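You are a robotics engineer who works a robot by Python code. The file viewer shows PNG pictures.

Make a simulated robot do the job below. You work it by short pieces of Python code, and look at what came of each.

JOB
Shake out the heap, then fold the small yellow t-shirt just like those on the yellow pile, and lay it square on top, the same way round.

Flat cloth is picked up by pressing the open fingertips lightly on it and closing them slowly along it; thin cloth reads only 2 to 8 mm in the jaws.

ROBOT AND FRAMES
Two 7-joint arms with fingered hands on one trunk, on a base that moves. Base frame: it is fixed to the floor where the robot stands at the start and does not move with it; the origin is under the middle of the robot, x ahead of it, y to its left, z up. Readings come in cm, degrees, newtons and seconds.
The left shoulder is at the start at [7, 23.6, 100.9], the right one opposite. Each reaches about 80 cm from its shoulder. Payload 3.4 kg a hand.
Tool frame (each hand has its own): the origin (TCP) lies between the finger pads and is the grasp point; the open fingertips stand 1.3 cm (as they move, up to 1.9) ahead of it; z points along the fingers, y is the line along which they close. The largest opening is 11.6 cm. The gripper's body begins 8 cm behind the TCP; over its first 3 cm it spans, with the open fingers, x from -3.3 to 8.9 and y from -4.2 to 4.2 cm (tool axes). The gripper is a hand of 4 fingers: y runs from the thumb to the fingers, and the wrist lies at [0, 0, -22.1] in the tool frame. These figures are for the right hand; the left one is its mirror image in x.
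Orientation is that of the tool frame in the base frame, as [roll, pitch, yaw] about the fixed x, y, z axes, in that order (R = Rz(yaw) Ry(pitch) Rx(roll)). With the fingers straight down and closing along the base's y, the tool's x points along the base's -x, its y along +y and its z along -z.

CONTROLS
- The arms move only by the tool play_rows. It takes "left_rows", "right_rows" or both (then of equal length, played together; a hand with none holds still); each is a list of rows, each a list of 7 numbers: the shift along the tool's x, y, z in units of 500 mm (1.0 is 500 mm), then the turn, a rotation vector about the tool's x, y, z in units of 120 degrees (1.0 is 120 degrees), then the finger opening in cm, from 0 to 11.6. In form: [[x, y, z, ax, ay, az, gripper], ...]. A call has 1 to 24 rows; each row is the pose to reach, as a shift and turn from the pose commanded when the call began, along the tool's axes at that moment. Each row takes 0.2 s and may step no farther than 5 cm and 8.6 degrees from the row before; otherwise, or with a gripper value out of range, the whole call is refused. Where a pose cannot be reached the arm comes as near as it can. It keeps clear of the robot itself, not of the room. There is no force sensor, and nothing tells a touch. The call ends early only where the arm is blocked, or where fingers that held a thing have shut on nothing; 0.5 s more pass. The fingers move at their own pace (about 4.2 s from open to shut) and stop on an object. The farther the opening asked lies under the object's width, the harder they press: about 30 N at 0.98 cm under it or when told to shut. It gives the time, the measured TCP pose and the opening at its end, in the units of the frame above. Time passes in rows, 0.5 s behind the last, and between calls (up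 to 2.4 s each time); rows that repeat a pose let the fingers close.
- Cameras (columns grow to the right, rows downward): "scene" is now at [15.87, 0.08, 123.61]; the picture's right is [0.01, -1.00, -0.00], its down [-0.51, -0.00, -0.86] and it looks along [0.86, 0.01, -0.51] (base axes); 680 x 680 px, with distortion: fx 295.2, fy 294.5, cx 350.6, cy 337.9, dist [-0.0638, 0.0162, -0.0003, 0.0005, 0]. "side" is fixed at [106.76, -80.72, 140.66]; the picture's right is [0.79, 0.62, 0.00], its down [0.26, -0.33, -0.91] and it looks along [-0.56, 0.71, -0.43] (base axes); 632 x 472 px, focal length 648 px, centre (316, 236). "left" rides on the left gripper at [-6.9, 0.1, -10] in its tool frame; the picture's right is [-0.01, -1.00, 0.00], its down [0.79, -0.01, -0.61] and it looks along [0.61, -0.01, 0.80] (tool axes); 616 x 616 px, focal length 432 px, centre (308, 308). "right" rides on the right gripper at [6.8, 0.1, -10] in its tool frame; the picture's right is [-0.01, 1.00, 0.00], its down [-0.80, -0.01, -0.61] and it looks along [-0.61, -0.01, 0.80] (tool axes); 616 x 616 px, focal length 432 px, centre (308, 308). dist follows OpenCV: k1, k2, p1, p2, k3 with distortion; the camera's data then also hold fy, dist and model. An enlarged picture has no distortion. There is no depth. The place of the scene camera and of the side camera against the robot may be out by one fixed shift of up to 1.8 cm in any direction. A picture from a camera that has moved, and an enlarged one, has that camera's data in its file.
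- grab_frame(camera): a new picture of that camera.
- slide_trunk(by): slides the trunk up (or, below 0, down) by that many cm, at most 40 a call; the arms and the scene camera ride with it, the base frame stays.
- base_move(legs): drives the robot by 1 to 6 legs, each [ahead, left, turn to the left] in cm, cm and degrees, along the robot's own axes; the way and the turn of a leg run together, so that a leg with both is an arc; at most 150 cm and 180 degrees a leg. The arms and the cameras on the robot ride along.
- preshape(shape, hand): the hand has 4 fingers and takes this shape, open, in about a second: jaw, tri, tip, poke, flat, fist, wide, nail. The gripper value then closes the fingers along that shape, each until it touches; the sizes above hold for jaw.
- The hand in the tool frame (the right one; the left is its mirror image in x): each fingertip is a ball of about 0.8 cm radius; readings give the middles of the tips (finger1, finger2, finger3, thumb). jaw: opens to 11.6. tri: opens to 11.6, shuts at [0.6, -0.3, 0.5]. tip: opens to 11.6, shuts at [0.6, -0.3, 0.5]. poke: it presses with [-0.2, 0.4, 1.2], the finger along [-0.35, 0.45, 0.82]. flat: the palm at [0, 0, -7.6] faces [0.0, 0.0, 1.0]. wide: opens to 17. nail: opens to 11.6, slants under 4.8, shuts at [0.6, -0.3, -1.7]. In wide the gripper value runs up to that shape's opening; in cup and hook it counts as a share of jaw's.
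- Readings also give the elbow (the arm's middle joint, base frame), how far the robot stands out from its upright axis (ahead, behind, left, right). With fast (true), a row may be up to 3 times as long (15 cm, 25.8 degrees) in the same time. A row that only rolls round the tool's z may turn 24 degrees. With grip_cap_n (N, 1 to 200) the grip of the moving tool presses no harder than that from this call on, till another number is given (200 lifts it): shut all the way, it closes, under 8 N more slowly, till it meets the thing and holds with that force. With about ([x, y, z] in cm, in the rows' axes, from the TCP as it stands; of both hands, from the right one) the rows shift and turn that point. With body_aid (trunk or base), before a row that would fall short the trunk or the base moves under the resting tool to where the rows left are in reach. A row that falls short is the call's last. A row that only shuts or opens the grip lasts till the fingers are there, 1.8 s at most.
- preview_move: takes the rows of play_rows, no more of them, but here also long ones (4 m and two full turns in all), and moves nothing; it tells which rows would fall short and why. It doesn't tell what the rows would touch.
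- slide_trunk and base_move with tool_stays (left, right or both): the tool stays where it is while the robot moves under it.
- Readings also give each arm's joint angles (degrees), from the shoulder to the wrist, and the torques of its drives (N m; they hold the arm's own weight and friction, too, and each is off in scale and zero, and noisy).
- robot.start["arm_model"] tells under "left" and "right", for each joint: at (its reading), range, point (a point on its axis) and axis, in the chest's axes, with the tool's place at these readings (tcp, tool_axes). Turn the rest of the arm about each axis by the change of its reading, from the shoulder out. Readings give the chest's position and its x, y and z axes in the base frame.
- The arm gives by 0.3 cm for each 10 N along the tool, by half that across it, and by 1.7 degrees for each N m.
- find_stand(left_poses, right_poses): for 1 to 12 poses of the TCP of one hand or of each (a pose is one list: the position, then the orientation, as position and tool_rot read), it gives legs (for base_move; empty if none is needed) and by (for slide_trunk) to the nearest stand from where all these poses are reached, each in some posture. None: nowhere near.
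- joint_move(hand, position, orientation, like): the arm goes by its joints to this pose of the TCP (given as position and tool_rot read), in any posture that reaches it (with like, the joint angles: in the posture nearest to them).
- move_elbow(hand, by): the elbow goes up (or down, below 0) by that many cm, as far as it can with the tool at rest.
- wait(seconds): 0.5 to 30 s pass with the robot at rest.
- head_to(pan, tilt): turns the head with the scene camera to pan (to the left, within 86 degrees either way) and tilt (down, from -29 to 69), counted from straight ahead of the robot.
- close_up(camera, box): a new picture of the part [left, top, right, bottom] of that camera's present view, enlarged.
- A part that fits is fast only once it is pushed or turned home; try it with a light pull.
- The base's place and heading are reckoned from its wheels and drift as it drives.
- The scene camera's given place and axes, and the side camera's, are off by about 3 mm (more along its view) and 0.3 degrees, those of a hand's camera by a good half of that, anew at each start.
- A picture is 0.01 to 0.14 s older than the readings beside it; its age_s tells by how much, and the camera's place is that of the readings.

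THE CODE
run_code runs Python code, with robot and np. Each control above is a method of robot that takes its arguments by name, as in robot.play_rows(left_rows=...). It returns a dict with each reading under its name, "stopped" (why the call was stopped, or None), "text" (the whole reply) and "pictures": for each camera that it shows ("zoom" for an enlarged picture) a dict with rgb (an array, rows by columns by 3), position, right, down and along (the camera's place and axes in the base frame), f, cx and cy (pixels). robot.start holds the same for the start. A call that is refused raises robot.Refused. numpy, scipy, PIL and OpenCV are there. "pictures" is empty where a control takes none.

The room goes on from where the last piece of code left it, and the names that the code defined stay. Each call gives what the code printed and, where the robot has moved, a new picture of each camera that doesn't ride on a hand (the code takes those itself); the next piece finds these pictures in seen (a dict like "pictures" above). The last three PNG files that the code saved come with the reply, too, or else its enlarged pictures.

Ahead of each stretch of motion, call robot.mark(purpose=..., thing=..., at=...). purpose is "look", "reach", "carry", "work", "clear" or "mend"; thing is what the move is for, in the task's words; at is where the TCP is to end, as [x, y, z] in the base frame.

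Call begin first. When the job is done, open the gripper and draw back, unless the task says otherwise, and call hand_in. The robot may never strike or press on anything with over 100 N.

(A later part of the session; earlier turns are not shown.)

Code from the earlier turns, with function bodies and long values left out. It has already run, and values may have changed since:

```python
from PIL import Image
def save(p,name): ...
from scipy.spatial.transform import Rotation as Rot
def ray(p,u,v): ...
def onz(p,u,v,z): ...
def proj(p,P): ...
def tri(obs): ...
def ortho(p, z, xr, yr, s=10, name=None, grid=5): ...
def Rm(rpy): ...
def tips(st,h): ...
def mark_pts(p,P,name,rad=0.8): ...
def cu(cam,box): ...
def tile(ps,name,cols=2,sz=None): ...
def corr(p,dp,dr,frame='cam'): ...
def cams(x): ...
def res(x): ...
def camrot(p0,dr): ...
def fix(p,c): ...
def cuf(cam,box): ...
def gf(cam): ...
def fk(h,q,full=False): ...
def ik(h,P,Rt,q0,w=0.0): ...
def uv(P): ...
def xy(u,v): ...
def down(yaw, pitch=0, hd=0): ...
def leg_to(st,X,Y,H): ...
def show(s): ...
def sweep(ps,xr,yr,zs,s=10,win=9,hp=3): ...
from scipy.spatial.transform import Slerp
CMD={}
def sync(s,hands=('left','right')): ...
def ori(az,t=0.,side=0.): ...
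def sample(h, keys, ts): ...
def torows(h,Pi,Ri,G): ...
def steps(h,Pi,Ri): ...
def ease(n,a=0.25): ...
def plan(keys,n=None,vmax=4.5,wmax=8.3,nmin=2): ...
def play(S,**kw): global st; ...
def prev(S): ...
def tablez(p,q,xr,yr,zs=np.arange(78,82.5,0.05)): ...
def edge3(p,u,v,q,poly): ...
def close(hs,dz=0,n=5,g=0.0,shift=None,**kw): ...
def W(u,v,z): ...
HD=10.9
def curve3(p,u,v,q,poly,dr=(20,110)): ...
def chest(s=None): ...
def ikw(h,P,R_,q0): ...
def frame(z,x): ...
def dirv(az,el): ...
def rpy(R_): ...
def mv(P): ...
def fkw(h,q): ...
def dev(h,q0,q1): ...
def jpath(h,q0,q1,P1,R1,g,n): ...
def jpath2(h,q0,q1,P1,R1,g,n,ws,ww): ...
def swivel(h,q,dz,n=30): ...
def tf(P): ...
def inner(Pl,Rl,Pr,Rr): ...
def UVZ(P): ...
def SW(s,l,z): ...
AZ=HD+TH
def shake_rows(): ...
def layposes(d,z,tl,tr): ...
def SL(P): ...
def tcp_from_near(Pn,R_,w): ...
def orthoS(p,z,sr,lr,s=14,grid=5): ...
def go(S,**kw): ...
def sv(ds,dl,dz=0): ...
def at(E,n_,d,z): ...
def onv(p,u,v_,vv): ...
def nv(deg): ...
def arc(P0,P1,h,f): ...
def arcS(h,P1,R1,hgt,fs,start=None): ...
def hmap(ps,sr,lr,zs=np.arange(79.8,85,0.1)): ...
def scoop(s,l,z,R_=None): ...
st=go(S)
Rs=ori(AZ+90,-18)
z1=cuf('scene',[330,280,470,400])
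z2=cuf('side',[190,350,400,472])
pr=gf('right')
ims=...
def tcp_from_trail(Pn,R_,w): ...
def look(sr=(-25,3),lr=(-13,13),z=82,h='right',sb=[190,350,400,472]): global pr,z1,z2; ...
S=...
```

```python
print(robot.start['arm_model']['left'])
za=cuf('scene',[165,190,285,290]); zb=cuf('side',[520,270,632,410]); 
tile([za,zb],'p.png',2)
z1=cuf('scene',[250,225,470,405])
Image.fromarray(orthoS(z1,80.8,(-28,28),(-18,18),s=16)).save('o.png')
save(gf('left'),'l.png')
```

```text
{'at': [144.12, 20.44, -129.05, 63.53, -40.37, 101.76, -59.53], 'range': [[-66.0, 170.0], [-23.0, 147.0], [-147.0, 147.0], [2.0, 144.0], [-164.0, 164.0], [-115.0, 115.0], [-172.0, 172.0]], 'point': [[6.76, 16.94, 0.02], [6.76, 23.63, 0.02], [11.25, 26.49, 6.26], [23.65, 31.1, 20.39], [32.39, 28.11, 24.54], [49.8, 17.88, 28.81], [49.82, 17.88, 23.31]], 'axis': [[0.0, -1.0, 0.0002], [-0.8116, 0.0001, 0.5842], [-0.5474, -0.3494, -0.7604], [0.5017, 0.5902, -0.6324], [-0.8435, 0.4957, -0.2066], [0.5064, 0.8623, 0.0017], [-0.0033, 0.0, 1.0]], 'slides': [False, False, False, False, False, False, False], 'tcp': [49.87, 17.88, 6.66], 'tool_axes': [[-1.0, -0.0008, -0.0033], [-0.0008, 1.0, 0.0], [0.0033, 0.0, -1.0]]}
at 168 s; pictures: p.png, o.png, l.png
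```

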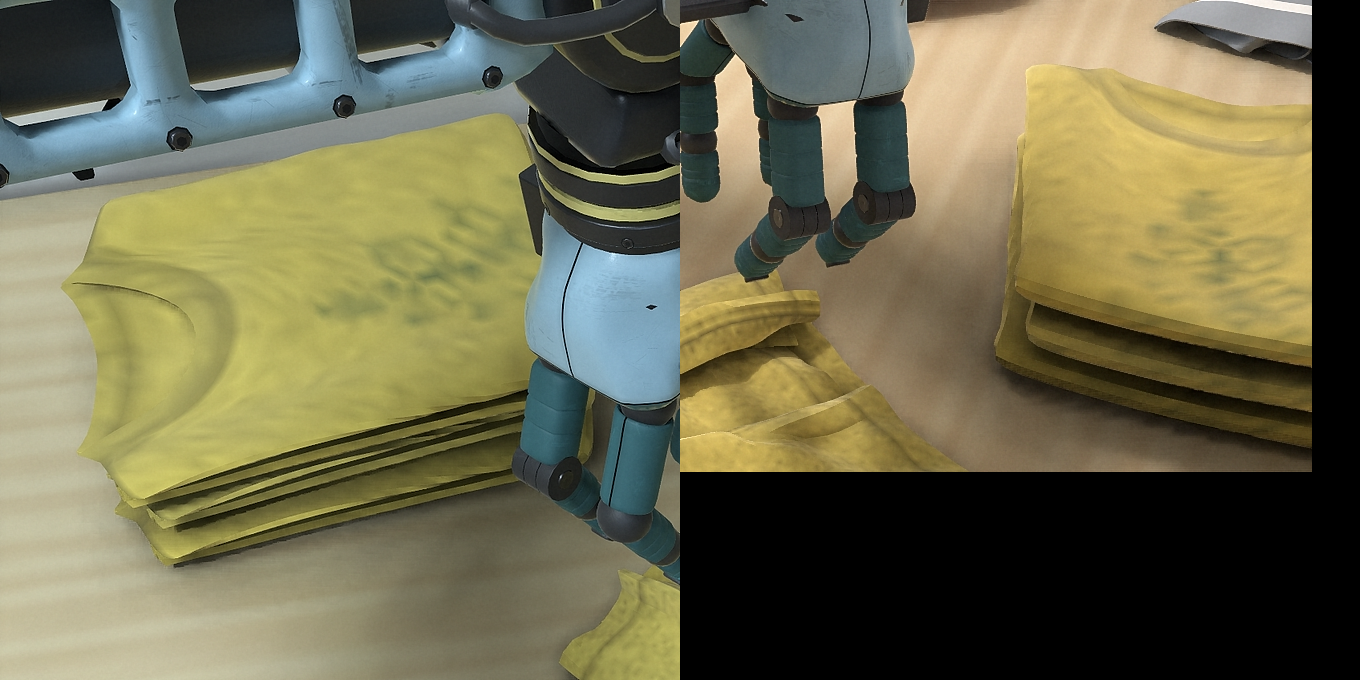

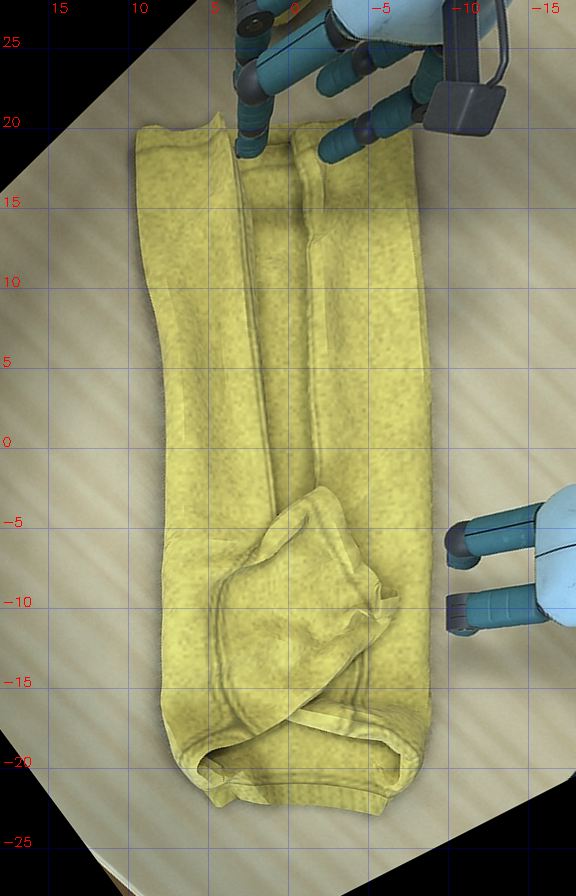

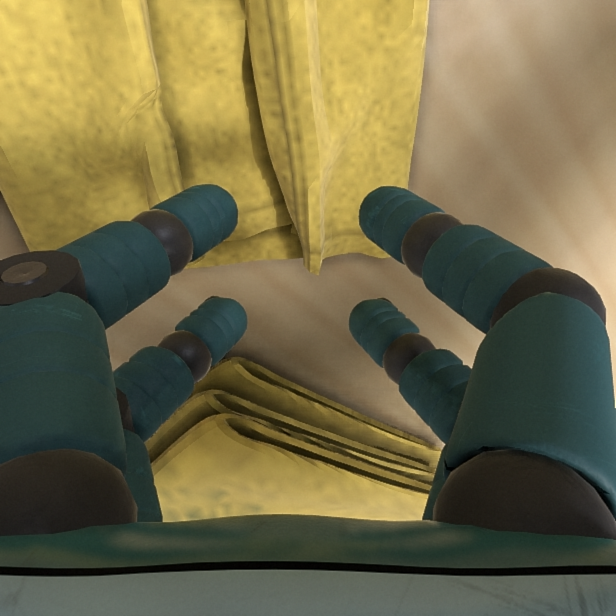

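```python
def chest_at(X,Y,H,Z):
    A=Rot.from_euler('z',H,degrees=True).as_matrix()
    c0,A0=chest(); x0,y0,h0=st['robot x, y, heading']
    off=Rot.from_euler('z',-h0,degrees=True).as_matrix()@(c0-np.array([x0,y0,0]))
    return np.array([X,Y,0])+A@np.array([off[0],off[1],0])+np.array([0,0,Z]),A
def wd(h,P,R_,c,A):
    sh=c+A@np.array([6.76,23.63 if h=='left' else -23.63,0]); return np.linalg.norm(P-22.15*R_[:,2]-sh)
R0=ori(AZ)
LP=[SW(19.3,6.3,81.4),SW(0,5.8,98),SW(-19.5,5.2,84)];RP=[SW(19.3,-4.7,81.4),SW(0,-5.2,98),SW(-19.5,-5.8,84)]
res=[]
for u in (-16,-12,-9,-6,-4):
  for v in range(28,50,2):
    for H in range(-10,45,5):
      for Z in (110,117,124,131):
        X,Y=xy(u,v); c,A=chest_at(X,Y,H+HD,Z)
        cs=np.array([uv(np.array([X,Y,0])+A@np.array([a,b,0])) for a in (22,-22) for b in (22,-22)])
        if cs[:,0].max()>19.5: continue
        # leg corner clearance
        Lg=[A.T@(W(uu,vv,0)-np.array([X,Y,0])) for uu,vv in ((1,5),(6,5),(12,6),(20,6))]
        cl=min(max(abs(p[0])-22,abs(p[1])-22) for p in Lg)
        if cl<3.5: continue
        d=[wd('left',p,R0,c,A) for p in LP]+[wd('right',p,R0,c,A) for p in RP]
        res.append((min(56-max(d),min(d)-24),u,v,H,Z,np.round(d,0),round(cl,1)))
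res.sort(key=lambda r:-r[0])
for r in res[:15]: print(r)
print([r for r in res if r[4]==124][:6])
def pose(P,R_): return [*map(float,P),*map(float,rpy(R_))]
print(robot.find_stand(left_poses=[pose(p,R0) for p in LP],right_poses=[pose(p,R0) for p in RP]))
```

```text
(np.float64(3.0510011779809645), -6, 44, -5, 124, array([46., 42., 53., 53., 32., 27.]), np.float64(13.6))
(np.float64(3.02600671113521), -6, 38, 10, 131, array([52., 43., 53., 52., 29., 28.]), np.float64(11.7))
(np.float64(2.797176788450159), -9, 48, -10, 110, array([44., 46., 53., 53., 38., 27.]), np.float64(14.3))
(np.float64(2.732332343995168), -6, 36, 10, 131, array([52., 41., 51., 53., 29., 28.]), np.float64(9.7))
(np.float64(2.6018817170234527), -9, 46, -5, 117, array([47., 45., 53., 53., 35., 27.]), np.float64(15.3))
(np.float64(2.5198229533712464), -6, 42, -5, 124, array([45., 40., 51., 53., 33., 27.]), np.float64(11.6))
(np.float64(2.374001931506637), -9, 42, 5, 124, array([51., 45., 54., 52., 31., 26.]), np.float64(15.7))
(np.float64(2.2474830203707654), -9, 46, -10, 110, array([43., 44., 51., 53., 38., 26.]), np.float64(13.5))
(np.float64(2.195395493580577), -4, 40, 0, 131, array([48., 40., 53., 54., 31., 29.]), np.float64(12.0))
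(np.float64(2.1003766863949878), -6, 44, 0, 124, array([48., 43., 54., 51., 30., 26.]), np.float64(16.0))
(np.float64(2.0731373436703464), -6, 40, 5, 131, array([51., 43., 54., 54., 30., 29.]), np.float64(13.4))
(np.float64(2.0113067202259955), -12, 44, 0, 117, array([50., 47., 53., 54., 36., 27.]), np.float64(16.0))
(np.float64(1.883346382271128), -9, 42, 0, 124, array([49., 43., 53., 54., 33., 27.]), np.float64(14.0))
(np.float64(1.8712651543753296), -6, 34, 10, 131, array([51., 40., 50., 54., 30., 28.]), np.float64(7.8))
(np.float64(1.8116923992526779), -12, 38, 10, 124, array([54., 46., 52., 54., 33., 26.]), np.float64(12.8))
[(np.float64(3.0510011779809645), -6, 44, -5, 124, array([46., 42., 53., 53., 32., 27.]), np.float64(13.6)), (np.float64(2.5198229533712464), -6, 42, -5, 124, array([45., 40., 51., 53., 33., 27.]), np.float64(11.6)), (np.float64(2.374001931506637), -9, 42, 5, 124, array([51., 45., 54., 52., 31., 26.]), np.float64(15.7)), (np.float64(2.1003766863949878), -6, 44, 0, 124, array([48., 43., 54., 51., 30., 26.]), np.float64(16.0)), (np.float64(1.883346382271128), -9, 42, 0, 124, array([49., 43., 53., 54., 33., 27.]), np.float64(14.0)), (np.float64(1.8116923992526779), -12, 38, 10, 124, array([54., 46., 52., 54., 33., 26.]), np.float64(12.8))]
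{'stopped': None, 'text': 'legs: None\nby: None', 'legs': None, 'by': None, 'pictures': {}}
at 168 s; pictures: scene, side
```

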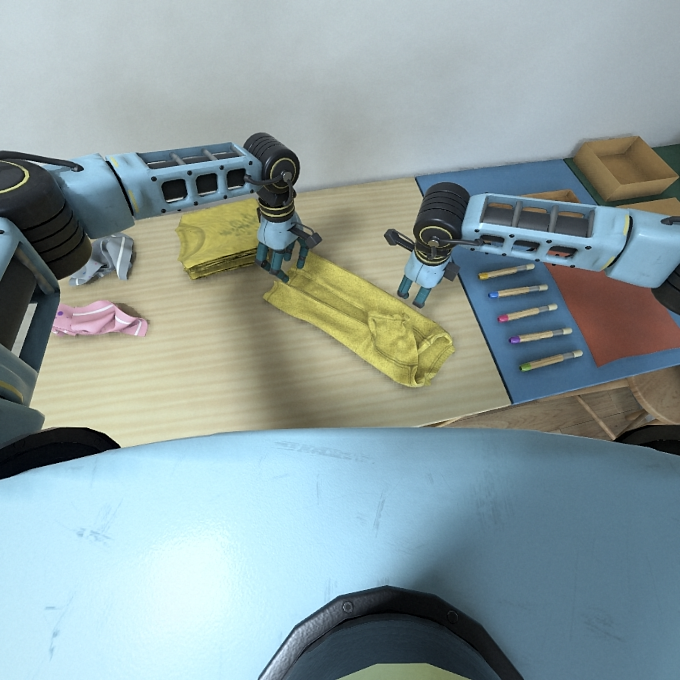

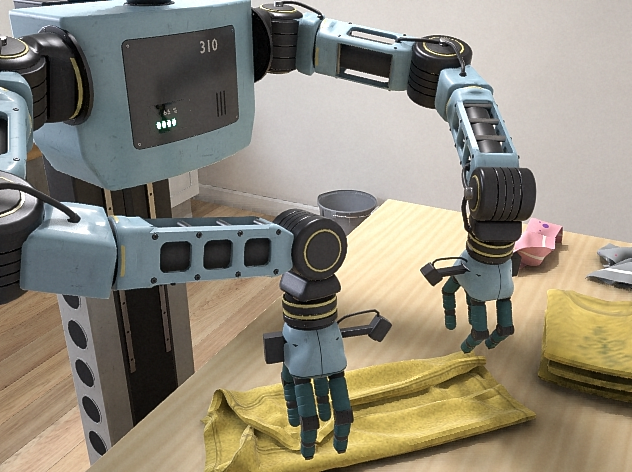

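```python
X,Y=xy(-11,40); leg=leg_to(st,X,Y,HD+10); print(leg)
robot.mark(purpose='reach',thing='hem of the small yellow t-shirt',at=list(SW(19.3,-4.7,88)))
st=robot.base_move(legs=[leg]); sync(st); show(st)
z1=cuf('scene',[230,180,500,430]); save(z1,'z1.png')
Image.fromarray(orthoS(z1,80.8,(-28,32),(-18,18),s=16)).save('o.png')
print(SL(st['left_position']),SL(st['right_position']))
```

```text
[4.9082330050517236, 4.488659271218598, 21.299999999999997]
stopped None | clock 170.2 | left_position [71.28, 17.31, 88.87] | left_tool_rot [-171.9, 0.0, 76.3] | left_width 3.23 | left_joint angles [83.0, 26.2, -103.2, 75.1, -90.1, 80.4, -165.3] | right_position [77.04, -11.17, 88.41] | right_tool_rot [170.1, 0.0, 74.6] | right_width 4.88 | right_joint angles [72.8, 38.0, -94.0, 104.0, -116.8, 81.8, -73.8] | robot x, y, heading [28.57, -15.0, 21.2] | chest position [29.2, -14.61, 123.89] | 
[31.8 21.1 88.9] [12.5 -0.7 88.4]
at 170 s; pictures: scene, side, z1.png, o.png
```

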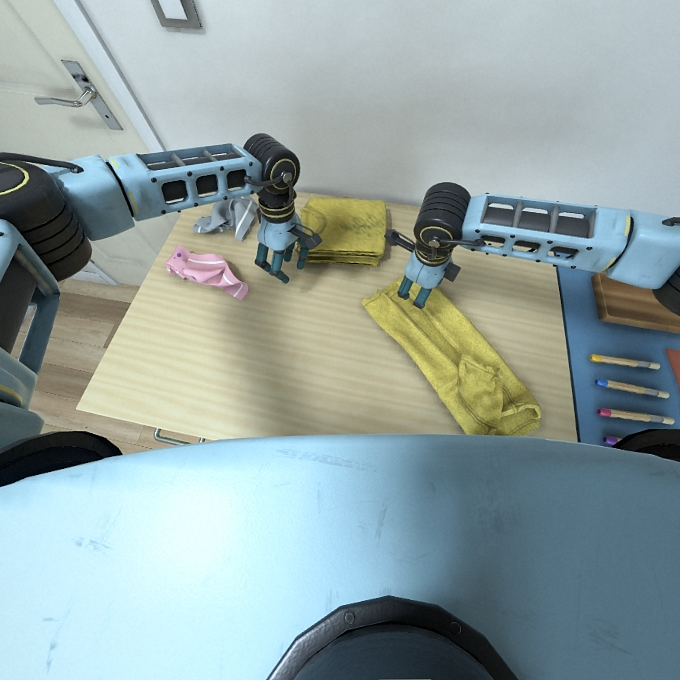

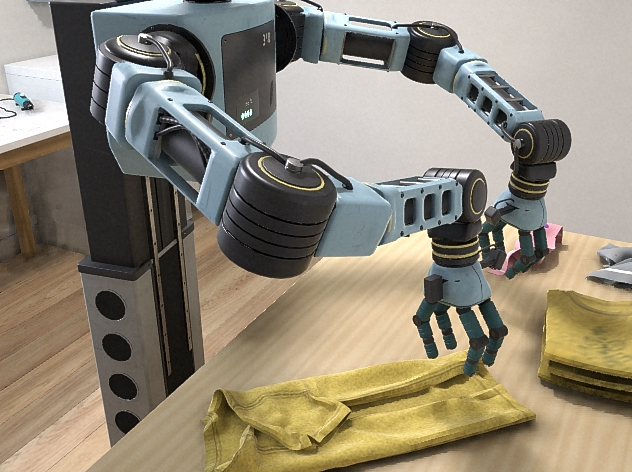

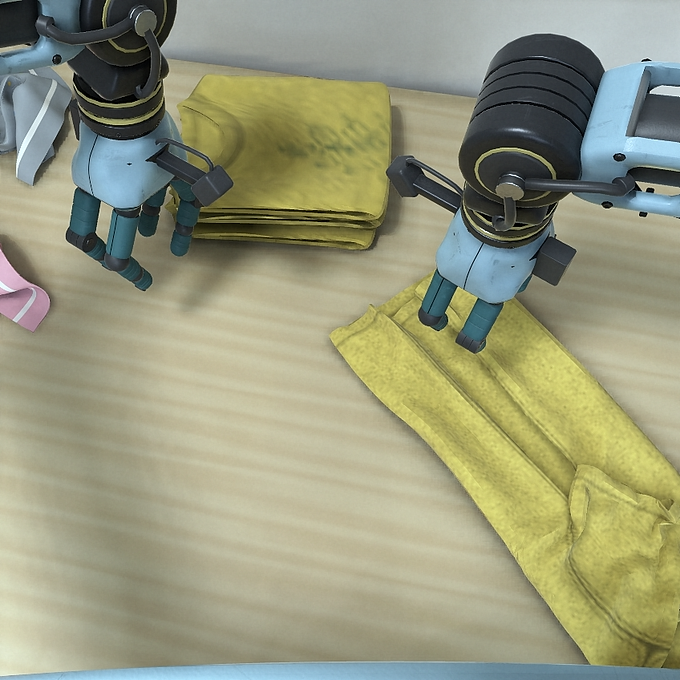

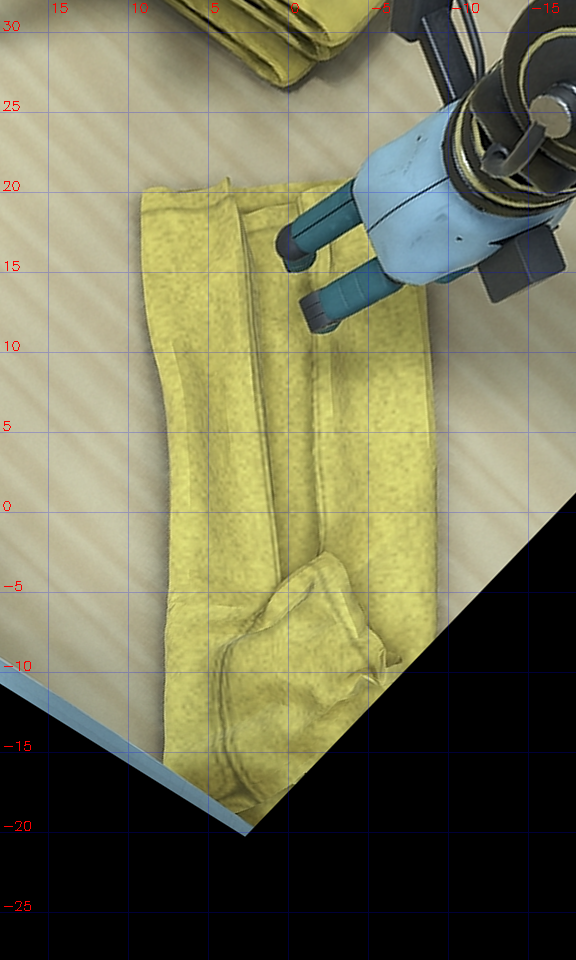

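```python
def sideR(az,side,t=0): return ori(az,t,side)
print('side +8 : finger dir in l =',ori(AZ,0,8)[:,2]@sv(0,1))
RL0=CMD['left'][1]; RR0=CMD['right'][1]
def mk(ll,lr,sl,sr,z=81.5,s=19.3):
    RLa=ori(AZ+114+80)  ; RLb=ori(AZ+114+165)
    K={'left':[(0.3,SW(26,18,92),RLa,2.6),(0.6,SW(21,14,92),RLb,2.6),(0.85,SW(s,ll,88),ori(AZ,0,sl),2.6),(1,SW(s,ll,z),ori(AZ,0,sl),2.6)],
       'right':[(0.4,SW(17,-5,90),ori(AZ+30),2.6),(0.85,SW(s,lr,88),ori(AZ,0,sr),2.6),(1,SW(s,lr,z),ori(AZ,0,sr),2.6)]}
    return plan(K,n=24)
for ll,lr,sl,sr in ((6,-5.2,0,0),(6.5,-5.7,0,0),(6,-5.2,-4,4),(6,-5.2,-8,8)):
    print(ll,lr,sl,sr); prev(mk(ll,lr,sl,sr))
```

```text
side +8 : finger dir in l = 0.1392025486015056
6 -5.2 0 0
24 left hand would fall short: row 15, 16, 17, 18, 19, 20, 21, 22, 23, 24 (row 15: joint 7 at its end (1 is at the shoulder); short by 0.9 cm and 146.0 degrees; the last pose is in reach with the trunk moved by -5.0 cm; with body_aid the robot looks for a place from which the rows are in reach)
left fingertips at the last pose, as now bent (base frame): [[72.8, -2.5, 81.0], [75.8, -4.8, 81.0], [78.7, -0.9, 81.0], [75.7, 1.4, 81.0]]
right fingertips at the last pose, as now bent (base frame): [[84.2, -12.2, 81.1], [81.2, -9.9, 81.1], [85.1, -4.8, 81.2], [88.2, -7.0, 81.1]]
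6.5 -5.7 0 0
24 left hand would fall short: row 15, 16, 17, 18, 19, 20, 21, 22, 23, 24 (row 15: joint 7 at its end (1 is at the shoulder); short by 0.8 cm and 147.0 degrees; the last pose is in reach with the trunk moved by -5.0 cm; with body_aid the robot looks for a place from which the rows are in reach)
left fingertips at the last pose, as now bent (base frame): [[72.4, -2.2, 81.0], [75.4, -4.5, 81.0], [78.3, -0.6, 81.0], [75.3, 1.7, 81.0]]
right fingertips at the last pose, as now bent (base frame): [[84.6, -12.5, 81.1], [81.6, -10.2, 81.1], [85.5, -5.1, 81.2], [88.6, -7.3, 81.1]]
6 -5.2 -4 4
24 left hand would fall short: row 15, 16, 17, 18, 19, 20, 21, 22, 23, 24 (row 15: joint 7 at its end (1 is at the shoulder); short by 0.9 cm and 146.0 degrees; the last pose is in reach with the trunk moved by -5.0 cm; with body_aid the robot looks for a place from which the rows are in reach)
left fingertips at the last pose, as now bent (base frame): [[72.8, -2.5, 80.9], [75.9, -4.8, 81.2], [78.8, -0.9, 81.2], [75.7, 1.3, 80.9]]
right fingertips at the last pose, as now bent (base frame): [[84.2, -12.2, 80.9], [81.2, -9.9, 81.2], [85.1, -4.8, 81.3], [88.2, -7.0, 81.0]]
6 -5.2 -8 8
24 left hand would fall short: row 15, 16, 17, 18, 19, 20, 21, 22, 23, 24 (row 15: joint 7 at its end (1 is at the shoulder); short by 0.8 cm and 145.0 degrees; the last pose is in reach with the trunk moved by -5.0 cm; with body_aid the robot looks for a place from which the rows are in reach)
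left fingertips at the last pose, as now bent (base frame): [[72.9, -2.5, 80.8], [75.9, -4.8, 81.3], [78.8, -1.0, 81.3], [75.8, 1.3, 80.8]]
right fingertips at the last pose, as now bent (base frame): [[84.2, -12.2, 80.8], [81.2, -9.9, 81.3], [85.1, -4.7, 81.4], [88.2, -6.9, 80.8]]
at 170 s; pictures: scene, side
```

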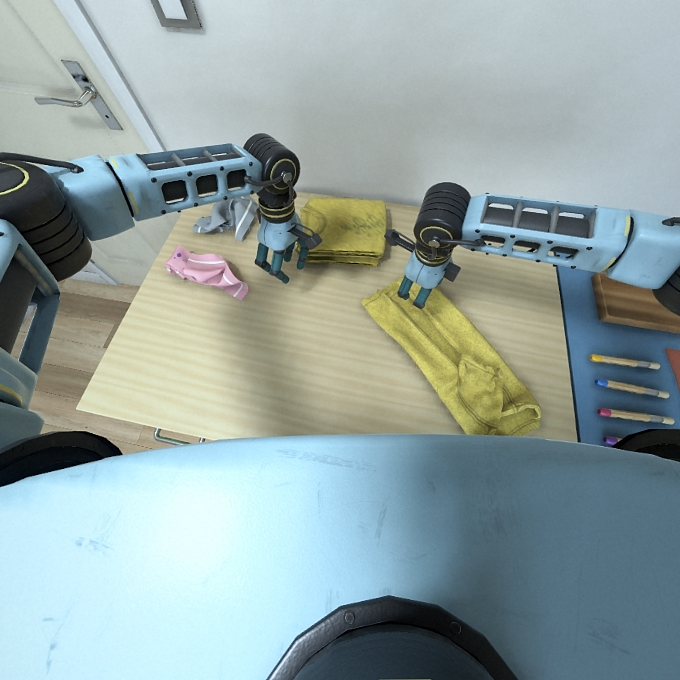

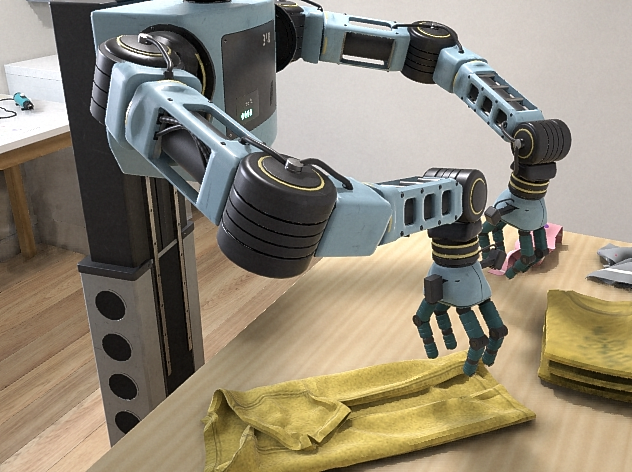

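```python
azL=np.degrees(np.arctan2(-RL0[1,1],-RL0[0,1])); print(azL, AZ+113.6)
n=11
ts=ease(n)
Sr=sample('right',[(1,SW(19.3,-5.4,88),ori(AZ+2),2.6)],ts)
print(steps('right',*Sr[:2]))
n=15; ts=ease(n)
Sr=sample('right',[(1,SW(19.3,-5.6,88),ori(AZ),2.6)],ts)
Pl=sample('left',[(1,SW(20.5,14.5,90),RL0,2.6)],ts)[0]
Rl=np.array([ori(azL,0)]+[ori(azL+170*t) for t in ease(n-1)])
Rl[0]=Slerp([0,1],Rot.from_matrix([RL0,ori(azL)]))(1).as_matrix()
S={'left':(Pl,Rl,np.full(n,2.6)),'right':Sr}
print(steps('left',Pl,Rl),steps('right',*Sr[:2]))
r=prev(S)
```

```text
166.29999999999998 166.5
(np.float64(1.0070750661186902), np.float64(13.333412149248232))
(np.float64(1.160606578297881), np.float64(16.19047619047621)) (np.float64(0.7487513744971869), np.float64(9.95463613590654))
15 every row is in reach
left fingertips at the last pose, as now bent (base frame): [[68.2, 7.1, 89.5], [66.7, 3.6, 89.5], [71.1, 1.7, 89.5], [72.6, 5.2, 89.5]]
right fingertips at the last pose, as now bent (base frame): [[84.5, -12.5, 87.6], [81.5, -10.2, 87.6], [85.4, -5.0, 87.7], [88.5, -7.2, 87.6]]
at 170 s; pictures: scene, side
```

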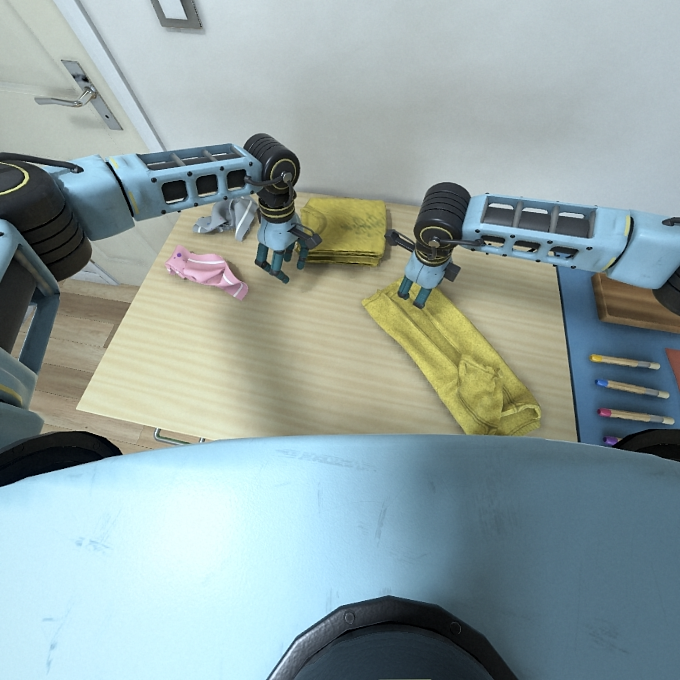

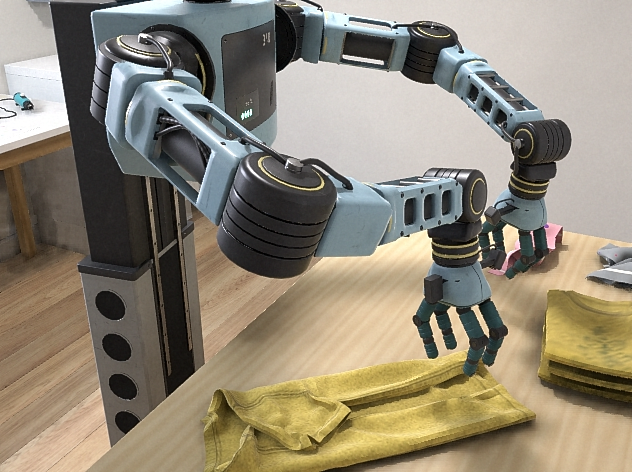

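```python
azR=np.degrees(np.arctan2(-RR0[1,1],-RR0[0,1]))
n=15; ts=ease(n)
Rr=np.array([ori(azR+(AZ-azR)*t,-10*max(0,1-(i+1)/2)) for i,t in enumerate(ts)])
Rl=np.array([ori(azL+170*t,8*max(0,1-(i+1)/2)) for i,t in enumerate(ts)])
print(np.degrees(Rot.from_matrix(RL0.T@ori(azL,8)).magnitude()),np.degrees(Rot.from_matrix(RR0.T@ori(azR,-10)).magnitude()))
S={'left':(Pl,Rl,np.full(n,2.6)),'right':(Sr[0],Rr,np.full(n,2.6))}
robot.mark(purpose='reach',thing='hem of the small yellow t-shirt',at=list(SW(19.3,6,81.5)))
try: go(S)
except robot.Refused as e: print('REF',e)
def mk(ll,lr,sl,sr,z=81.5,s=19.3,n=20):
    K={'left':[(0.75,SW(s,ll,88),ori(AZ,0,sl),2.6),(1,SW(s,ll,z),ori(AZ,0,sl),2.6)],
       'right':[(0.75,SW(s,lr,88),ori(AZ,0,sr),2.6),(1,SW(s,lr,z),ori(AZ,0,sr),2.6)]}
    return plan(K,n=n)
for ll,lr,sl,sr in ((6,-5.2,0,0),(6.5,-5.7,0,0),(6,-5.2,-4,4),(6,-5.2,-8,8)):
    print(ll,lr,sl,sr); print(prev(mk(ll,lr,sl,sr))['text'][:0])
```

```text
0.09999999999998857 0.0999999999999991
15 every row is in reach
left fingertips at the last pose, as now bent (base frame): [[68.2, 7.1, 89.5], [66.7, 3.6, 89.5], [71.1, 1.7, 89.5], [72.6, 5.2, 89.5]]
right fingertips at the last pose, as now bent (base frame): [[84.5, -12.5, 87.6], [81.5, -10.2, 87.6], [85.4, -5.0, 87.7], [88.5, -7.2, 87.6]]
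REF row 3 steps farther than a row can; nothing moved
6 -5.2 0 0
20 left hand would fall short: row 4, 5, 6, 7, 8, 9, 10, 11, 12, 13, 14, 15, 16, 17, 18, 19, 20 (row 4: joint 7 at its end (1 is at the shoulder); short by 1.6 cm and 6.0 degrees; the last pose is in reach with the trunk moved by -5.0 cm; with body_aid the robot looks for a place from which the rows are in reach)
left fingertips at the last pose, as now bent (base frame): [[72.8, -2.5, 81.0], [75.8, -4.8, 81.0], [78.7, -0.9, 81.0], [75.7, 1.4, 81.0]]
right fingertips at the last pose, as now bent (base frame): [[84.2, -12.2, 81.1], [81.2, -9.9, 81.1], [85.1, -4.8, 81.2], [88.2, -7.0, 81.1]]

6.5 -5.7 0 0
20 left hand would fall short: row 4, 5, 6, 7, 8, 9, 10, 11, 12, 13, 14, 15, 16, 17, 18, 19, 20 (row 4: joint 7 at its end (1 is at the shoulder); short by 1.5 cm and 5.0 degrees; the last pose is in reach with the trunk moved by -5.0 cm; with body_aid the robot looks for a place from which the rows are in reach)
left fingertips at the last pose, as now bent (base frame): [[72.4, -2.2, 81.0], [75.4, -4.5, 81.0], [78.3, -0.6, 81.0], [75.3, 1.7, 81.0]]
right fingertips at the last pose, as now bent (base frame): [[84.6, -12.5, 81.1], [81.6, -10.2, 81.1], [85.5, -5.1, 81.2], [88.6, -7.3, 81.1]]

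6 -5.2 -4 4
20 left hand would fall short: row 4, 5, 6, 7, 8, 9, 10, 11, 12, 13, 14, 15, 16, 17, 18, 19, 20 (row 4: joint 7 at its end (1 is at the shoulder); short by 1.4 cm and 5.0 degrees; the last pose is in reach with the trunk moved by -5.0 cm; with body_aid the robot looks for a place from which the rows are in reach)
left fingertips at the last pose, as now bent (base frame): [[72.8, -2.5, 80.9], [75.9, -4.8, 81.2], [78.8, -0.9, 81.2], [75.7, 1.3, 80.9]]
right fingertips at the last pose, as now bent (base frame): [[84.2, -12.2, 80.9], [81.2, -9.9, 81.2], [85.1, -4.8, 81.3], [88.2, -7.0, 81.0]]

6 -5.2 -8 8
20 left hand would fall short: row 4, 5, 6, 7, 8, 9, 10, 11, 12, 13, 14, 15, 16, 17, 18, 19, 20 (row 4: joint 7 at its end (1 is at the shoulder); short by 1.1 cm and 4.0 degrees; the last pose is in reach with the trunk moved by -5.0 cm; with body_aid the robot looks for a place from which the rows are in reach)
left fingertips at the last pose, as now bent (base frame): [[72.9, -2.5, 80.8], [75.9, -4.8, 81.3], [78.8, -1.0, 81.3], [75.8, 1.3, 80.8]]
right fingertips at the last pose, as now bent (base frame): [[84.2, -12.2, 80.8], [81.2, -9.9, 81.3], [85.1, -4.7, 81.4], [88.2, -6.9, 80.8]]
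at 170 s; pictures: scene, side
```

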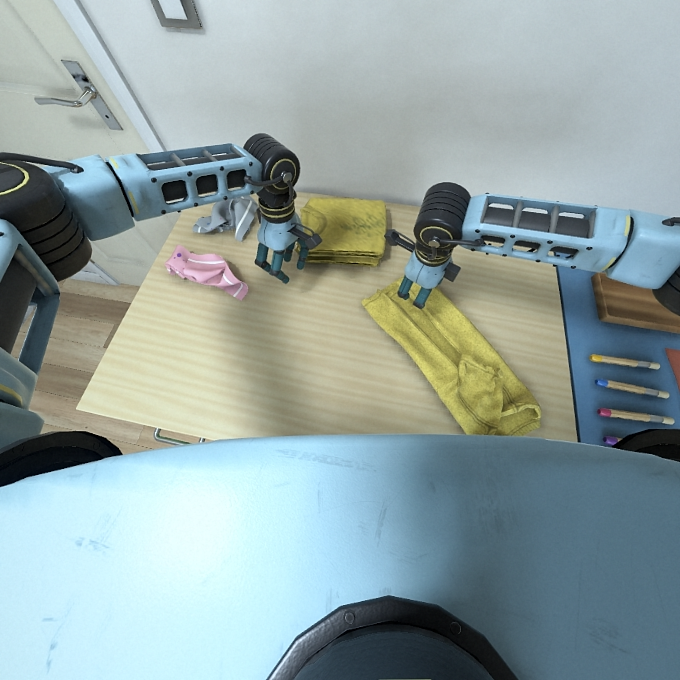

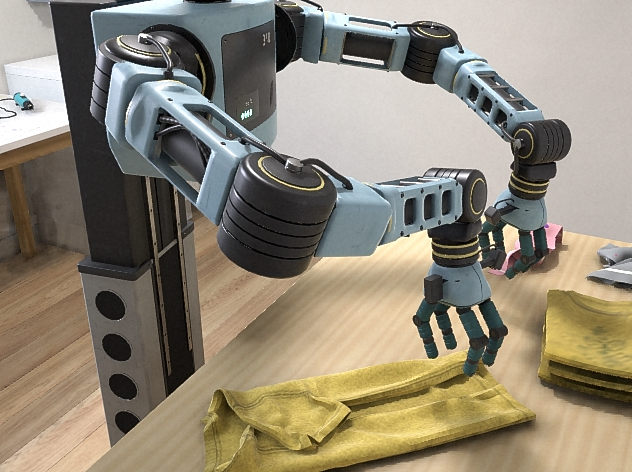

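```python
n=23; ts=ease(n,0.1)
Pl=sample('left',[(1,SW(20.5,14.5,90),RL0,2.6)],ts)[0]
Pr_=sample('right',[(1,SW(19.3,-5.6,88),RL0,2.6)],ts)[0]
Rr=np.array([ori(azR+(AZ-azR)*t,-10*(1-t)) for t in ts])
Rl=np.array([ori(azL+170*t,8*(1-t)) for t in ts])
S={'left':(Pl,Rl,np.full(n,2.6)),'right':(Pr_,Rr,np.full(n,2.6))}
print(steps('left',Pl,Rl))
robot.mark(purpose='reach',thing='hem of the small yellow t-shirt',at=list(SW(19.3,6,81.5)))
go(S)
for ll,lr,sl,sr in ((6,-5.2,0,0),(6.5,-5.7,0,0),(6,-5.2,-4,4),(6,-5.2,-8,8)):
    print(ll,lr,sl,sr); prev(mk(ll,lr,sl,sr))
pr=gf('right'); save(pr,'r.png')
Image.fromarray(orthoS(pr,80.8,(8,28),(-14,12),s=30,grid=2)).save('o.png')
```

```text
(np.float64(0.6307644447271102), np.float64(8.221633292883588))
23 every row is in reach
left fingertips at the last pose, as now bent (base frame): [[68.2, 7.1, 89.5], [66.7, 3.6, 89.5], [71.1, 1.7, 89.5], [72.6, 5.2, 89.5]]
right fingertips at the last pose, as now bent (base frame): [[84.5, -12.5, 87.6], [81.5, -10.2, 87.6], [85.4, -5.0, 87.7], [88.5, -7.2, 87.6]]
left n 23 pos [69.73, 4.36, 90.03] err [-0.02 -0.03  0.03] rot err 0.2 w 2.61 q [81.4, 20.6, -100.0, 91.7, -98.9, 77.2, 27.9]
right n 23 pos [85.06, -8.74, 88.04] err [-0.02 -0.06  0.04] rot err 0.2 w 2.54 q [66.9, 27.0, -78.5, 72.4, -110.1, 84.3, 12.6]
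6 -5.2 0 0
20 every row is in reach
left fingertips at the last pose, as now bent (base frame): [[73.0, -2.2, 81.0], [76.0, -4.5, 81.0], [78.5, -1.2, 81.1], [75.5, 1.1, 81.1]]
right fingertips at the last pose, as now bent (base frame): [[85.0, -11.3, 81.2], [81.9, -9.0, 81.2], [84.5, -5.6, 81.2], [87.5, -7.9, 81.1]]
6.5 -5.7 0 0
20 every row is in reach
left fingertips at the last pose, as now bent (base frame): [[72.6, -1.9, 81.0], [75.6, -4.2, 81.0], [78.1, -0.9, 81.1], [75.1, 1.4, 81.1]]
right fingertips at the last pose, as now bent (base frame): [[85.4, -11.6, 81.2], [82.3, -9.3, 81.2], [84.9, -5.9, 81.2], [87.9, -8.2, 81.1]]
6 -5.2 -4 4
20 every row is in reach
left fingertips at the last pose, as now bent (base frame): [[73.0, -2.2, 80.9], [76.0, -4.5, 81.2], [78.6, -1.2, 81.3], [75.5, 1.1, 81.0]]
right fingertips at the last pose, as now bent (base frame): [[84.9, -11.3, 81.0], [81.9, -9.0, 81.3], [84.5, -5.6, 81.3], [87.5, -7.9, 80.9]]
6 -5.2 -8 8
20 every row is in reach
left fingertips at the last pose, as now bent (base frame): [[73.0, -2.3, 80.8], [76.1, -4.5, 81.3], [78.6, -1.2, 81.4], [75.6, 1.1, 80.9]]
right fingertips at the last pose, as now bent (base frame): [[84.9, -11.2, 80.9], [81.9, -9.0, 81.4], [84.4, -5.6, 81.4], [87.4, -7.9, 80.8]]
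at 176 s; pictures: scene, side, r.png, o.png
```

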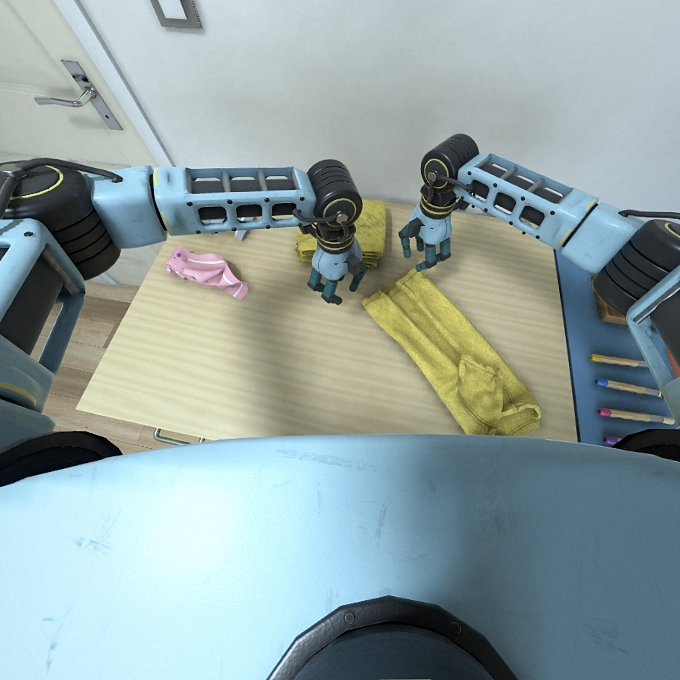

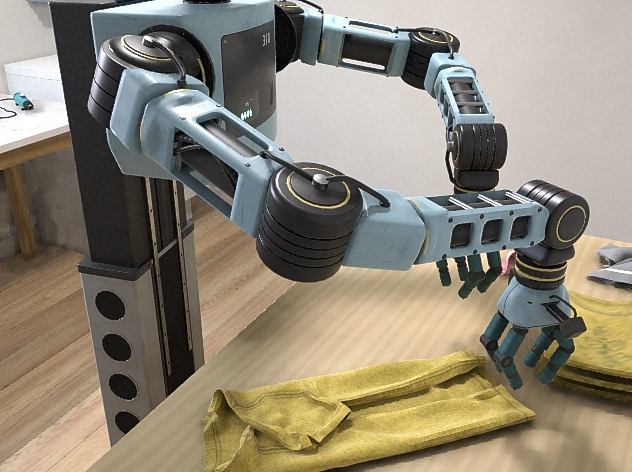

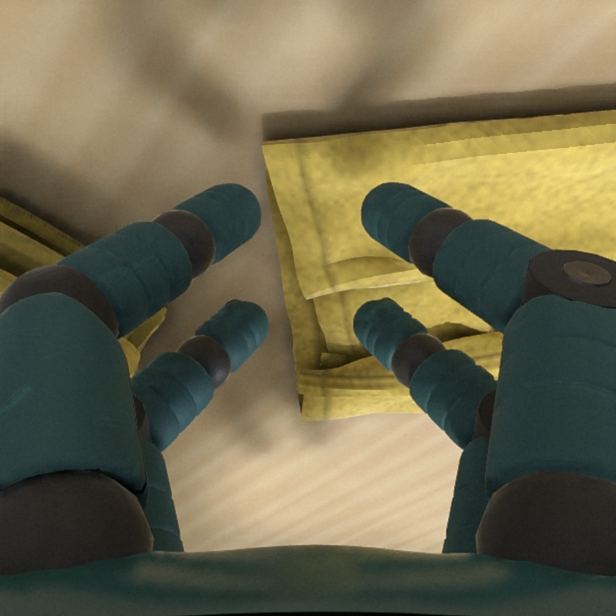

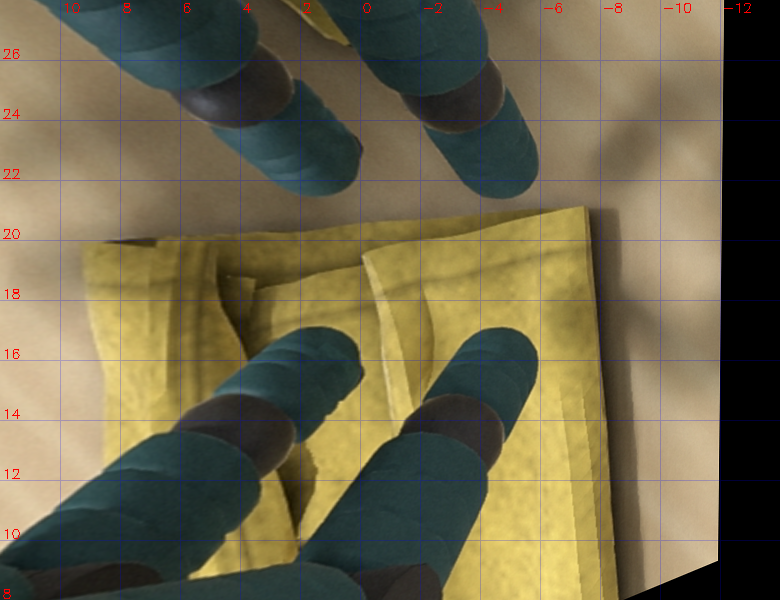

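```python
RLh=ori(AZ+3,-4,-4); RRh=ori(AZ+3,-4,4)
prev(mk(2,-2,0,0))
S=plan({'left':[(0.7,SW(19.0,8.2,87.5),ori(AZ-8,-3,-4),3.0),(1,SW(18.8,6.7,85.5),RLh,3.0)],'right':[(1,SW(19.6,-5.1,85.5),RRh,3.0)]})
go(S)
pl=gf('left');pr=gf('right')
tile([orthoS(pl,80.8,(10,26),(-10,12),s=28,grid=2),orthoS(pr,80.8,(10,26),(-10,12),s=28,grid=2)],'o.png',2)
tile([pl,pr],'r.png',2)
save(cuf('scene',[330,130,490,320]),'z1.png')
```

```text
20 left hand would fall short: row 10 (row 10: the arm would meet the other arm; short by 1.2 cm and 8.0 degrees; another posture of the arm reaches the last pose; with body_aid the robot looks for a place from which the rows are in reach)
left fingertips at the last pose, as now bent (base frame): [[76.2, -4.6, 81.0], [79.2, -6.9, 81.0], [81.7, -3.6, 81.1], [78.7, -1.3, 81.1]]
right fingertips at the last pose, as now bent (base frame): [[82.4, -9.3, 81.2], [79.4, -7.1, 81.2], [81.9, -3.7, 81.2], [84.9, -6.0, 81.1]]
16 every row is in reach
left fingertips at the last pose, as now bent (base frame): [[72.2, -2.4, 85.0], [75.3, -4.5, 85.3], [77.7, -1.1, 85.1], [74.5, 1.1, 84.9]]
right fingertips at the last pose, as now bent (base frame): [[85.2, -11.0, 85.2], [82.0, -8.8, 85.4], [84.4, -5.4, 85.2], [87.5, -7.5, 84.8]]
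left n 16 pos [74.95, -1.69, 85.51] err [-0.01 -0.02  0.01] rot err 0.1 w 3.1 q [72.1, 5.8, -95.4, 69.0, -101.2, 72.3, 99.6]
right n 16 pos [84.8, -8.11, 85.55] err [-0.06  0.03  0.05] rot err 0.4 w 2.97 q [65.9, 21.0, -78.7, 60.5, -106.8, 84.5, 3.7]
at 180 s; pictures: scene, side, o.png, r.png, z1.png
```

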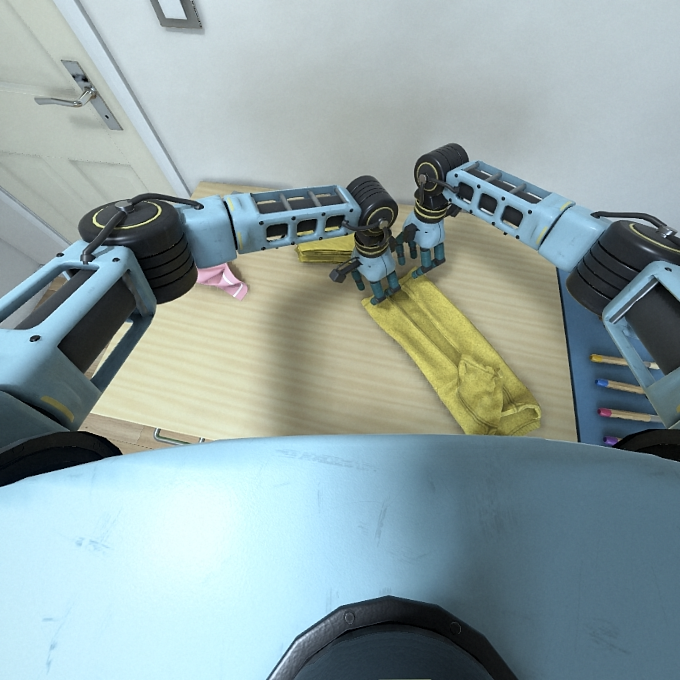

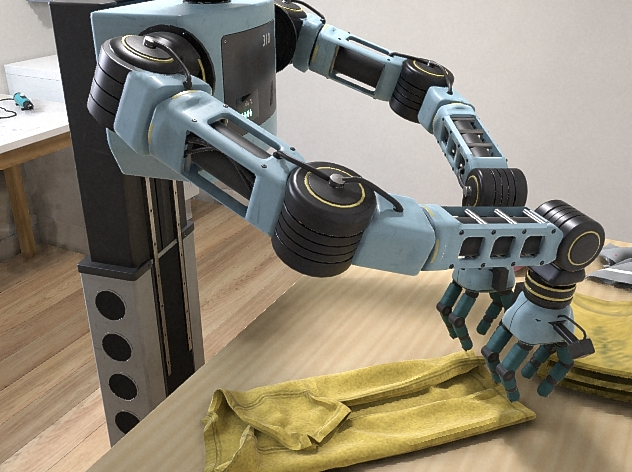

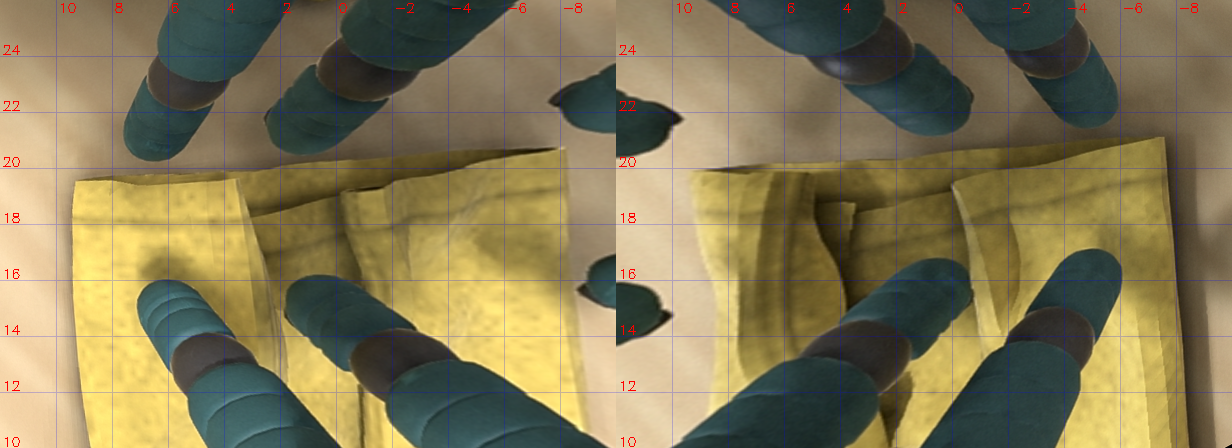

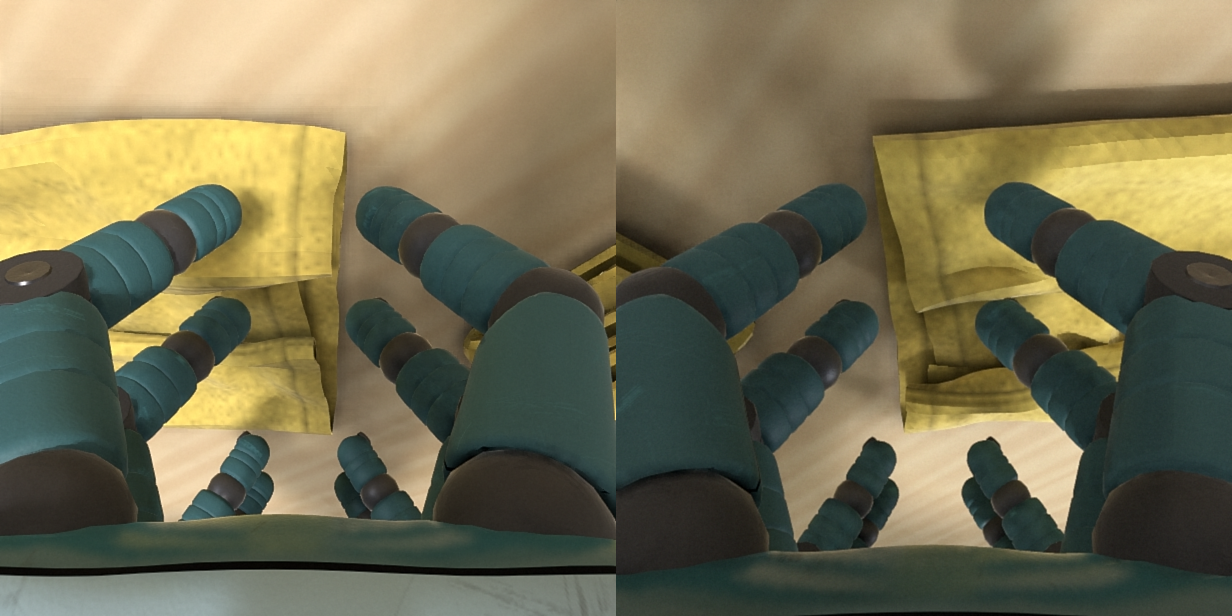

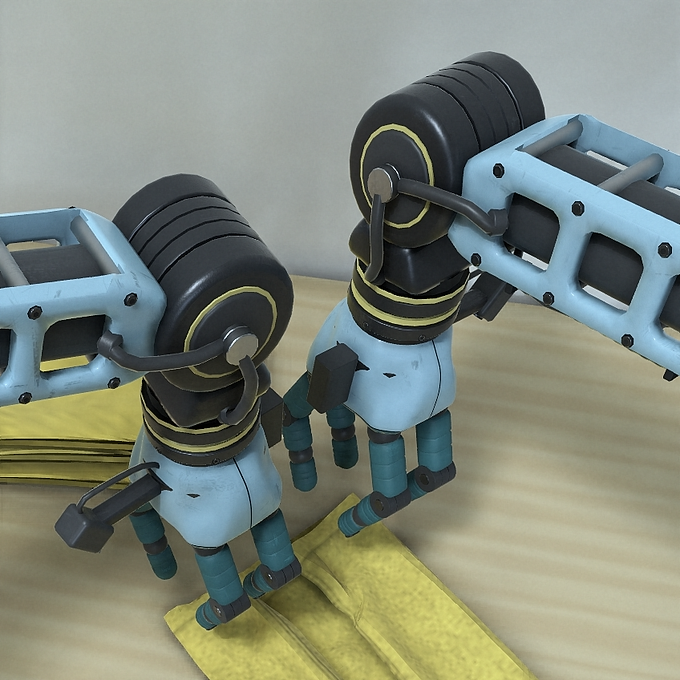

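```python
robot.mark(purpose='reach',thing='hem of the small yellow t-shirt',at=list(SW(18.6,6.6,81.5)))
S=plan({'left':[(1,SW(18.6,6.6,81.55),RLh,3.0)],'right':[(1,SW(19.7,-4.9,81.55),RRh,3.0)]},n=5)
go(S)
print([SL(t) for t in tips(st,'left')],[SL(t) for t in tips(st,'right')])
close(['left','right'],dz=-0.3,n=6,shift={'left':sv(-0.4,0),'right':sv(-0.4,0)})
print([SL(t) for t in tips(st,'left')],[SL(t) for t in tips(st,'right')])
tile([gf('left'),gf('right')],'r.png',2)
tile([cuf('scene',[340,240,460,340]),cuf('side',[420,320,580,440])],'z1.png',2)
```

```text
5 every row is in reach
left fingertips at the last pose, as now bent (base frame): [[72.0, -2.8, 81.1], [75.1, -4.9, 81.4], [77.7, -1.1, 81.1], [74.6, 1.0, 80.9]]
right fingertips at the last pose, as now bent (base frame): [[85.0, -10.9, 81.1], [81.8, -8.8, 81.4], [84.4, -5.0, 81.2], [87.5, -7.1, 80.8]]
left n 5 pos [74.87, -1.91, 81.66] err [-0.05 -0.02  0.11] rot err 0.1 w 3.14 q [68.3, 3.1, -97.2, 62.9, -102.8, 68.5, 97.2]
right n 5 pos [84.69, -7.94, 81.73] err [-0.07 -0.    0.18] rot err 0.3 w 2.97 q [63.3, 17.4, -80.0, 53.3, -107.8, 80.0, 0.4]
[array([16.1,  8.4, 81.2]), array([16.4,  4.6, 81.5]), array([21. ,  4.8, 81.2]), array([20.9,  8.6, 80.9])] [array([17.5, -6.8, 81.4]), array([17.2, -3.1, 81.5]), array([21.9, -2.9, 81.3]), array([22.1, -6.7, 80.9])]
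left n 7 pos [74.62, -2.17, 81.47] err [-0.05  0.03  0.22] rot err 0.3 w 1.32 q [68.1, 3.1, -97.4, 63.4, -103.1, 68.2, 98.0]
right n 7 pos [84.48, -8.25, 81.5] err [-0.04  0.01  0.25] rot err 0.3 w 1.19 q [62.9, 18.2, -80.1, 54.5, -107.9, 79.8, 0.7]
[array([17.5,  8.5, 81.2]), array([17.5,  4.7, 81.4]), array([19.1,  4.8, 81.4]), array([19.1,  8.7, 81. ])] [array([18.7, -6.8, 81.3]), array([18.4, -2.9, 81.4]), array([20. , -2.9, 81.4]), array([20.3, -6.6, 81.1])]
at 184 s; pictures: scene, side, r.png, z1.png
```

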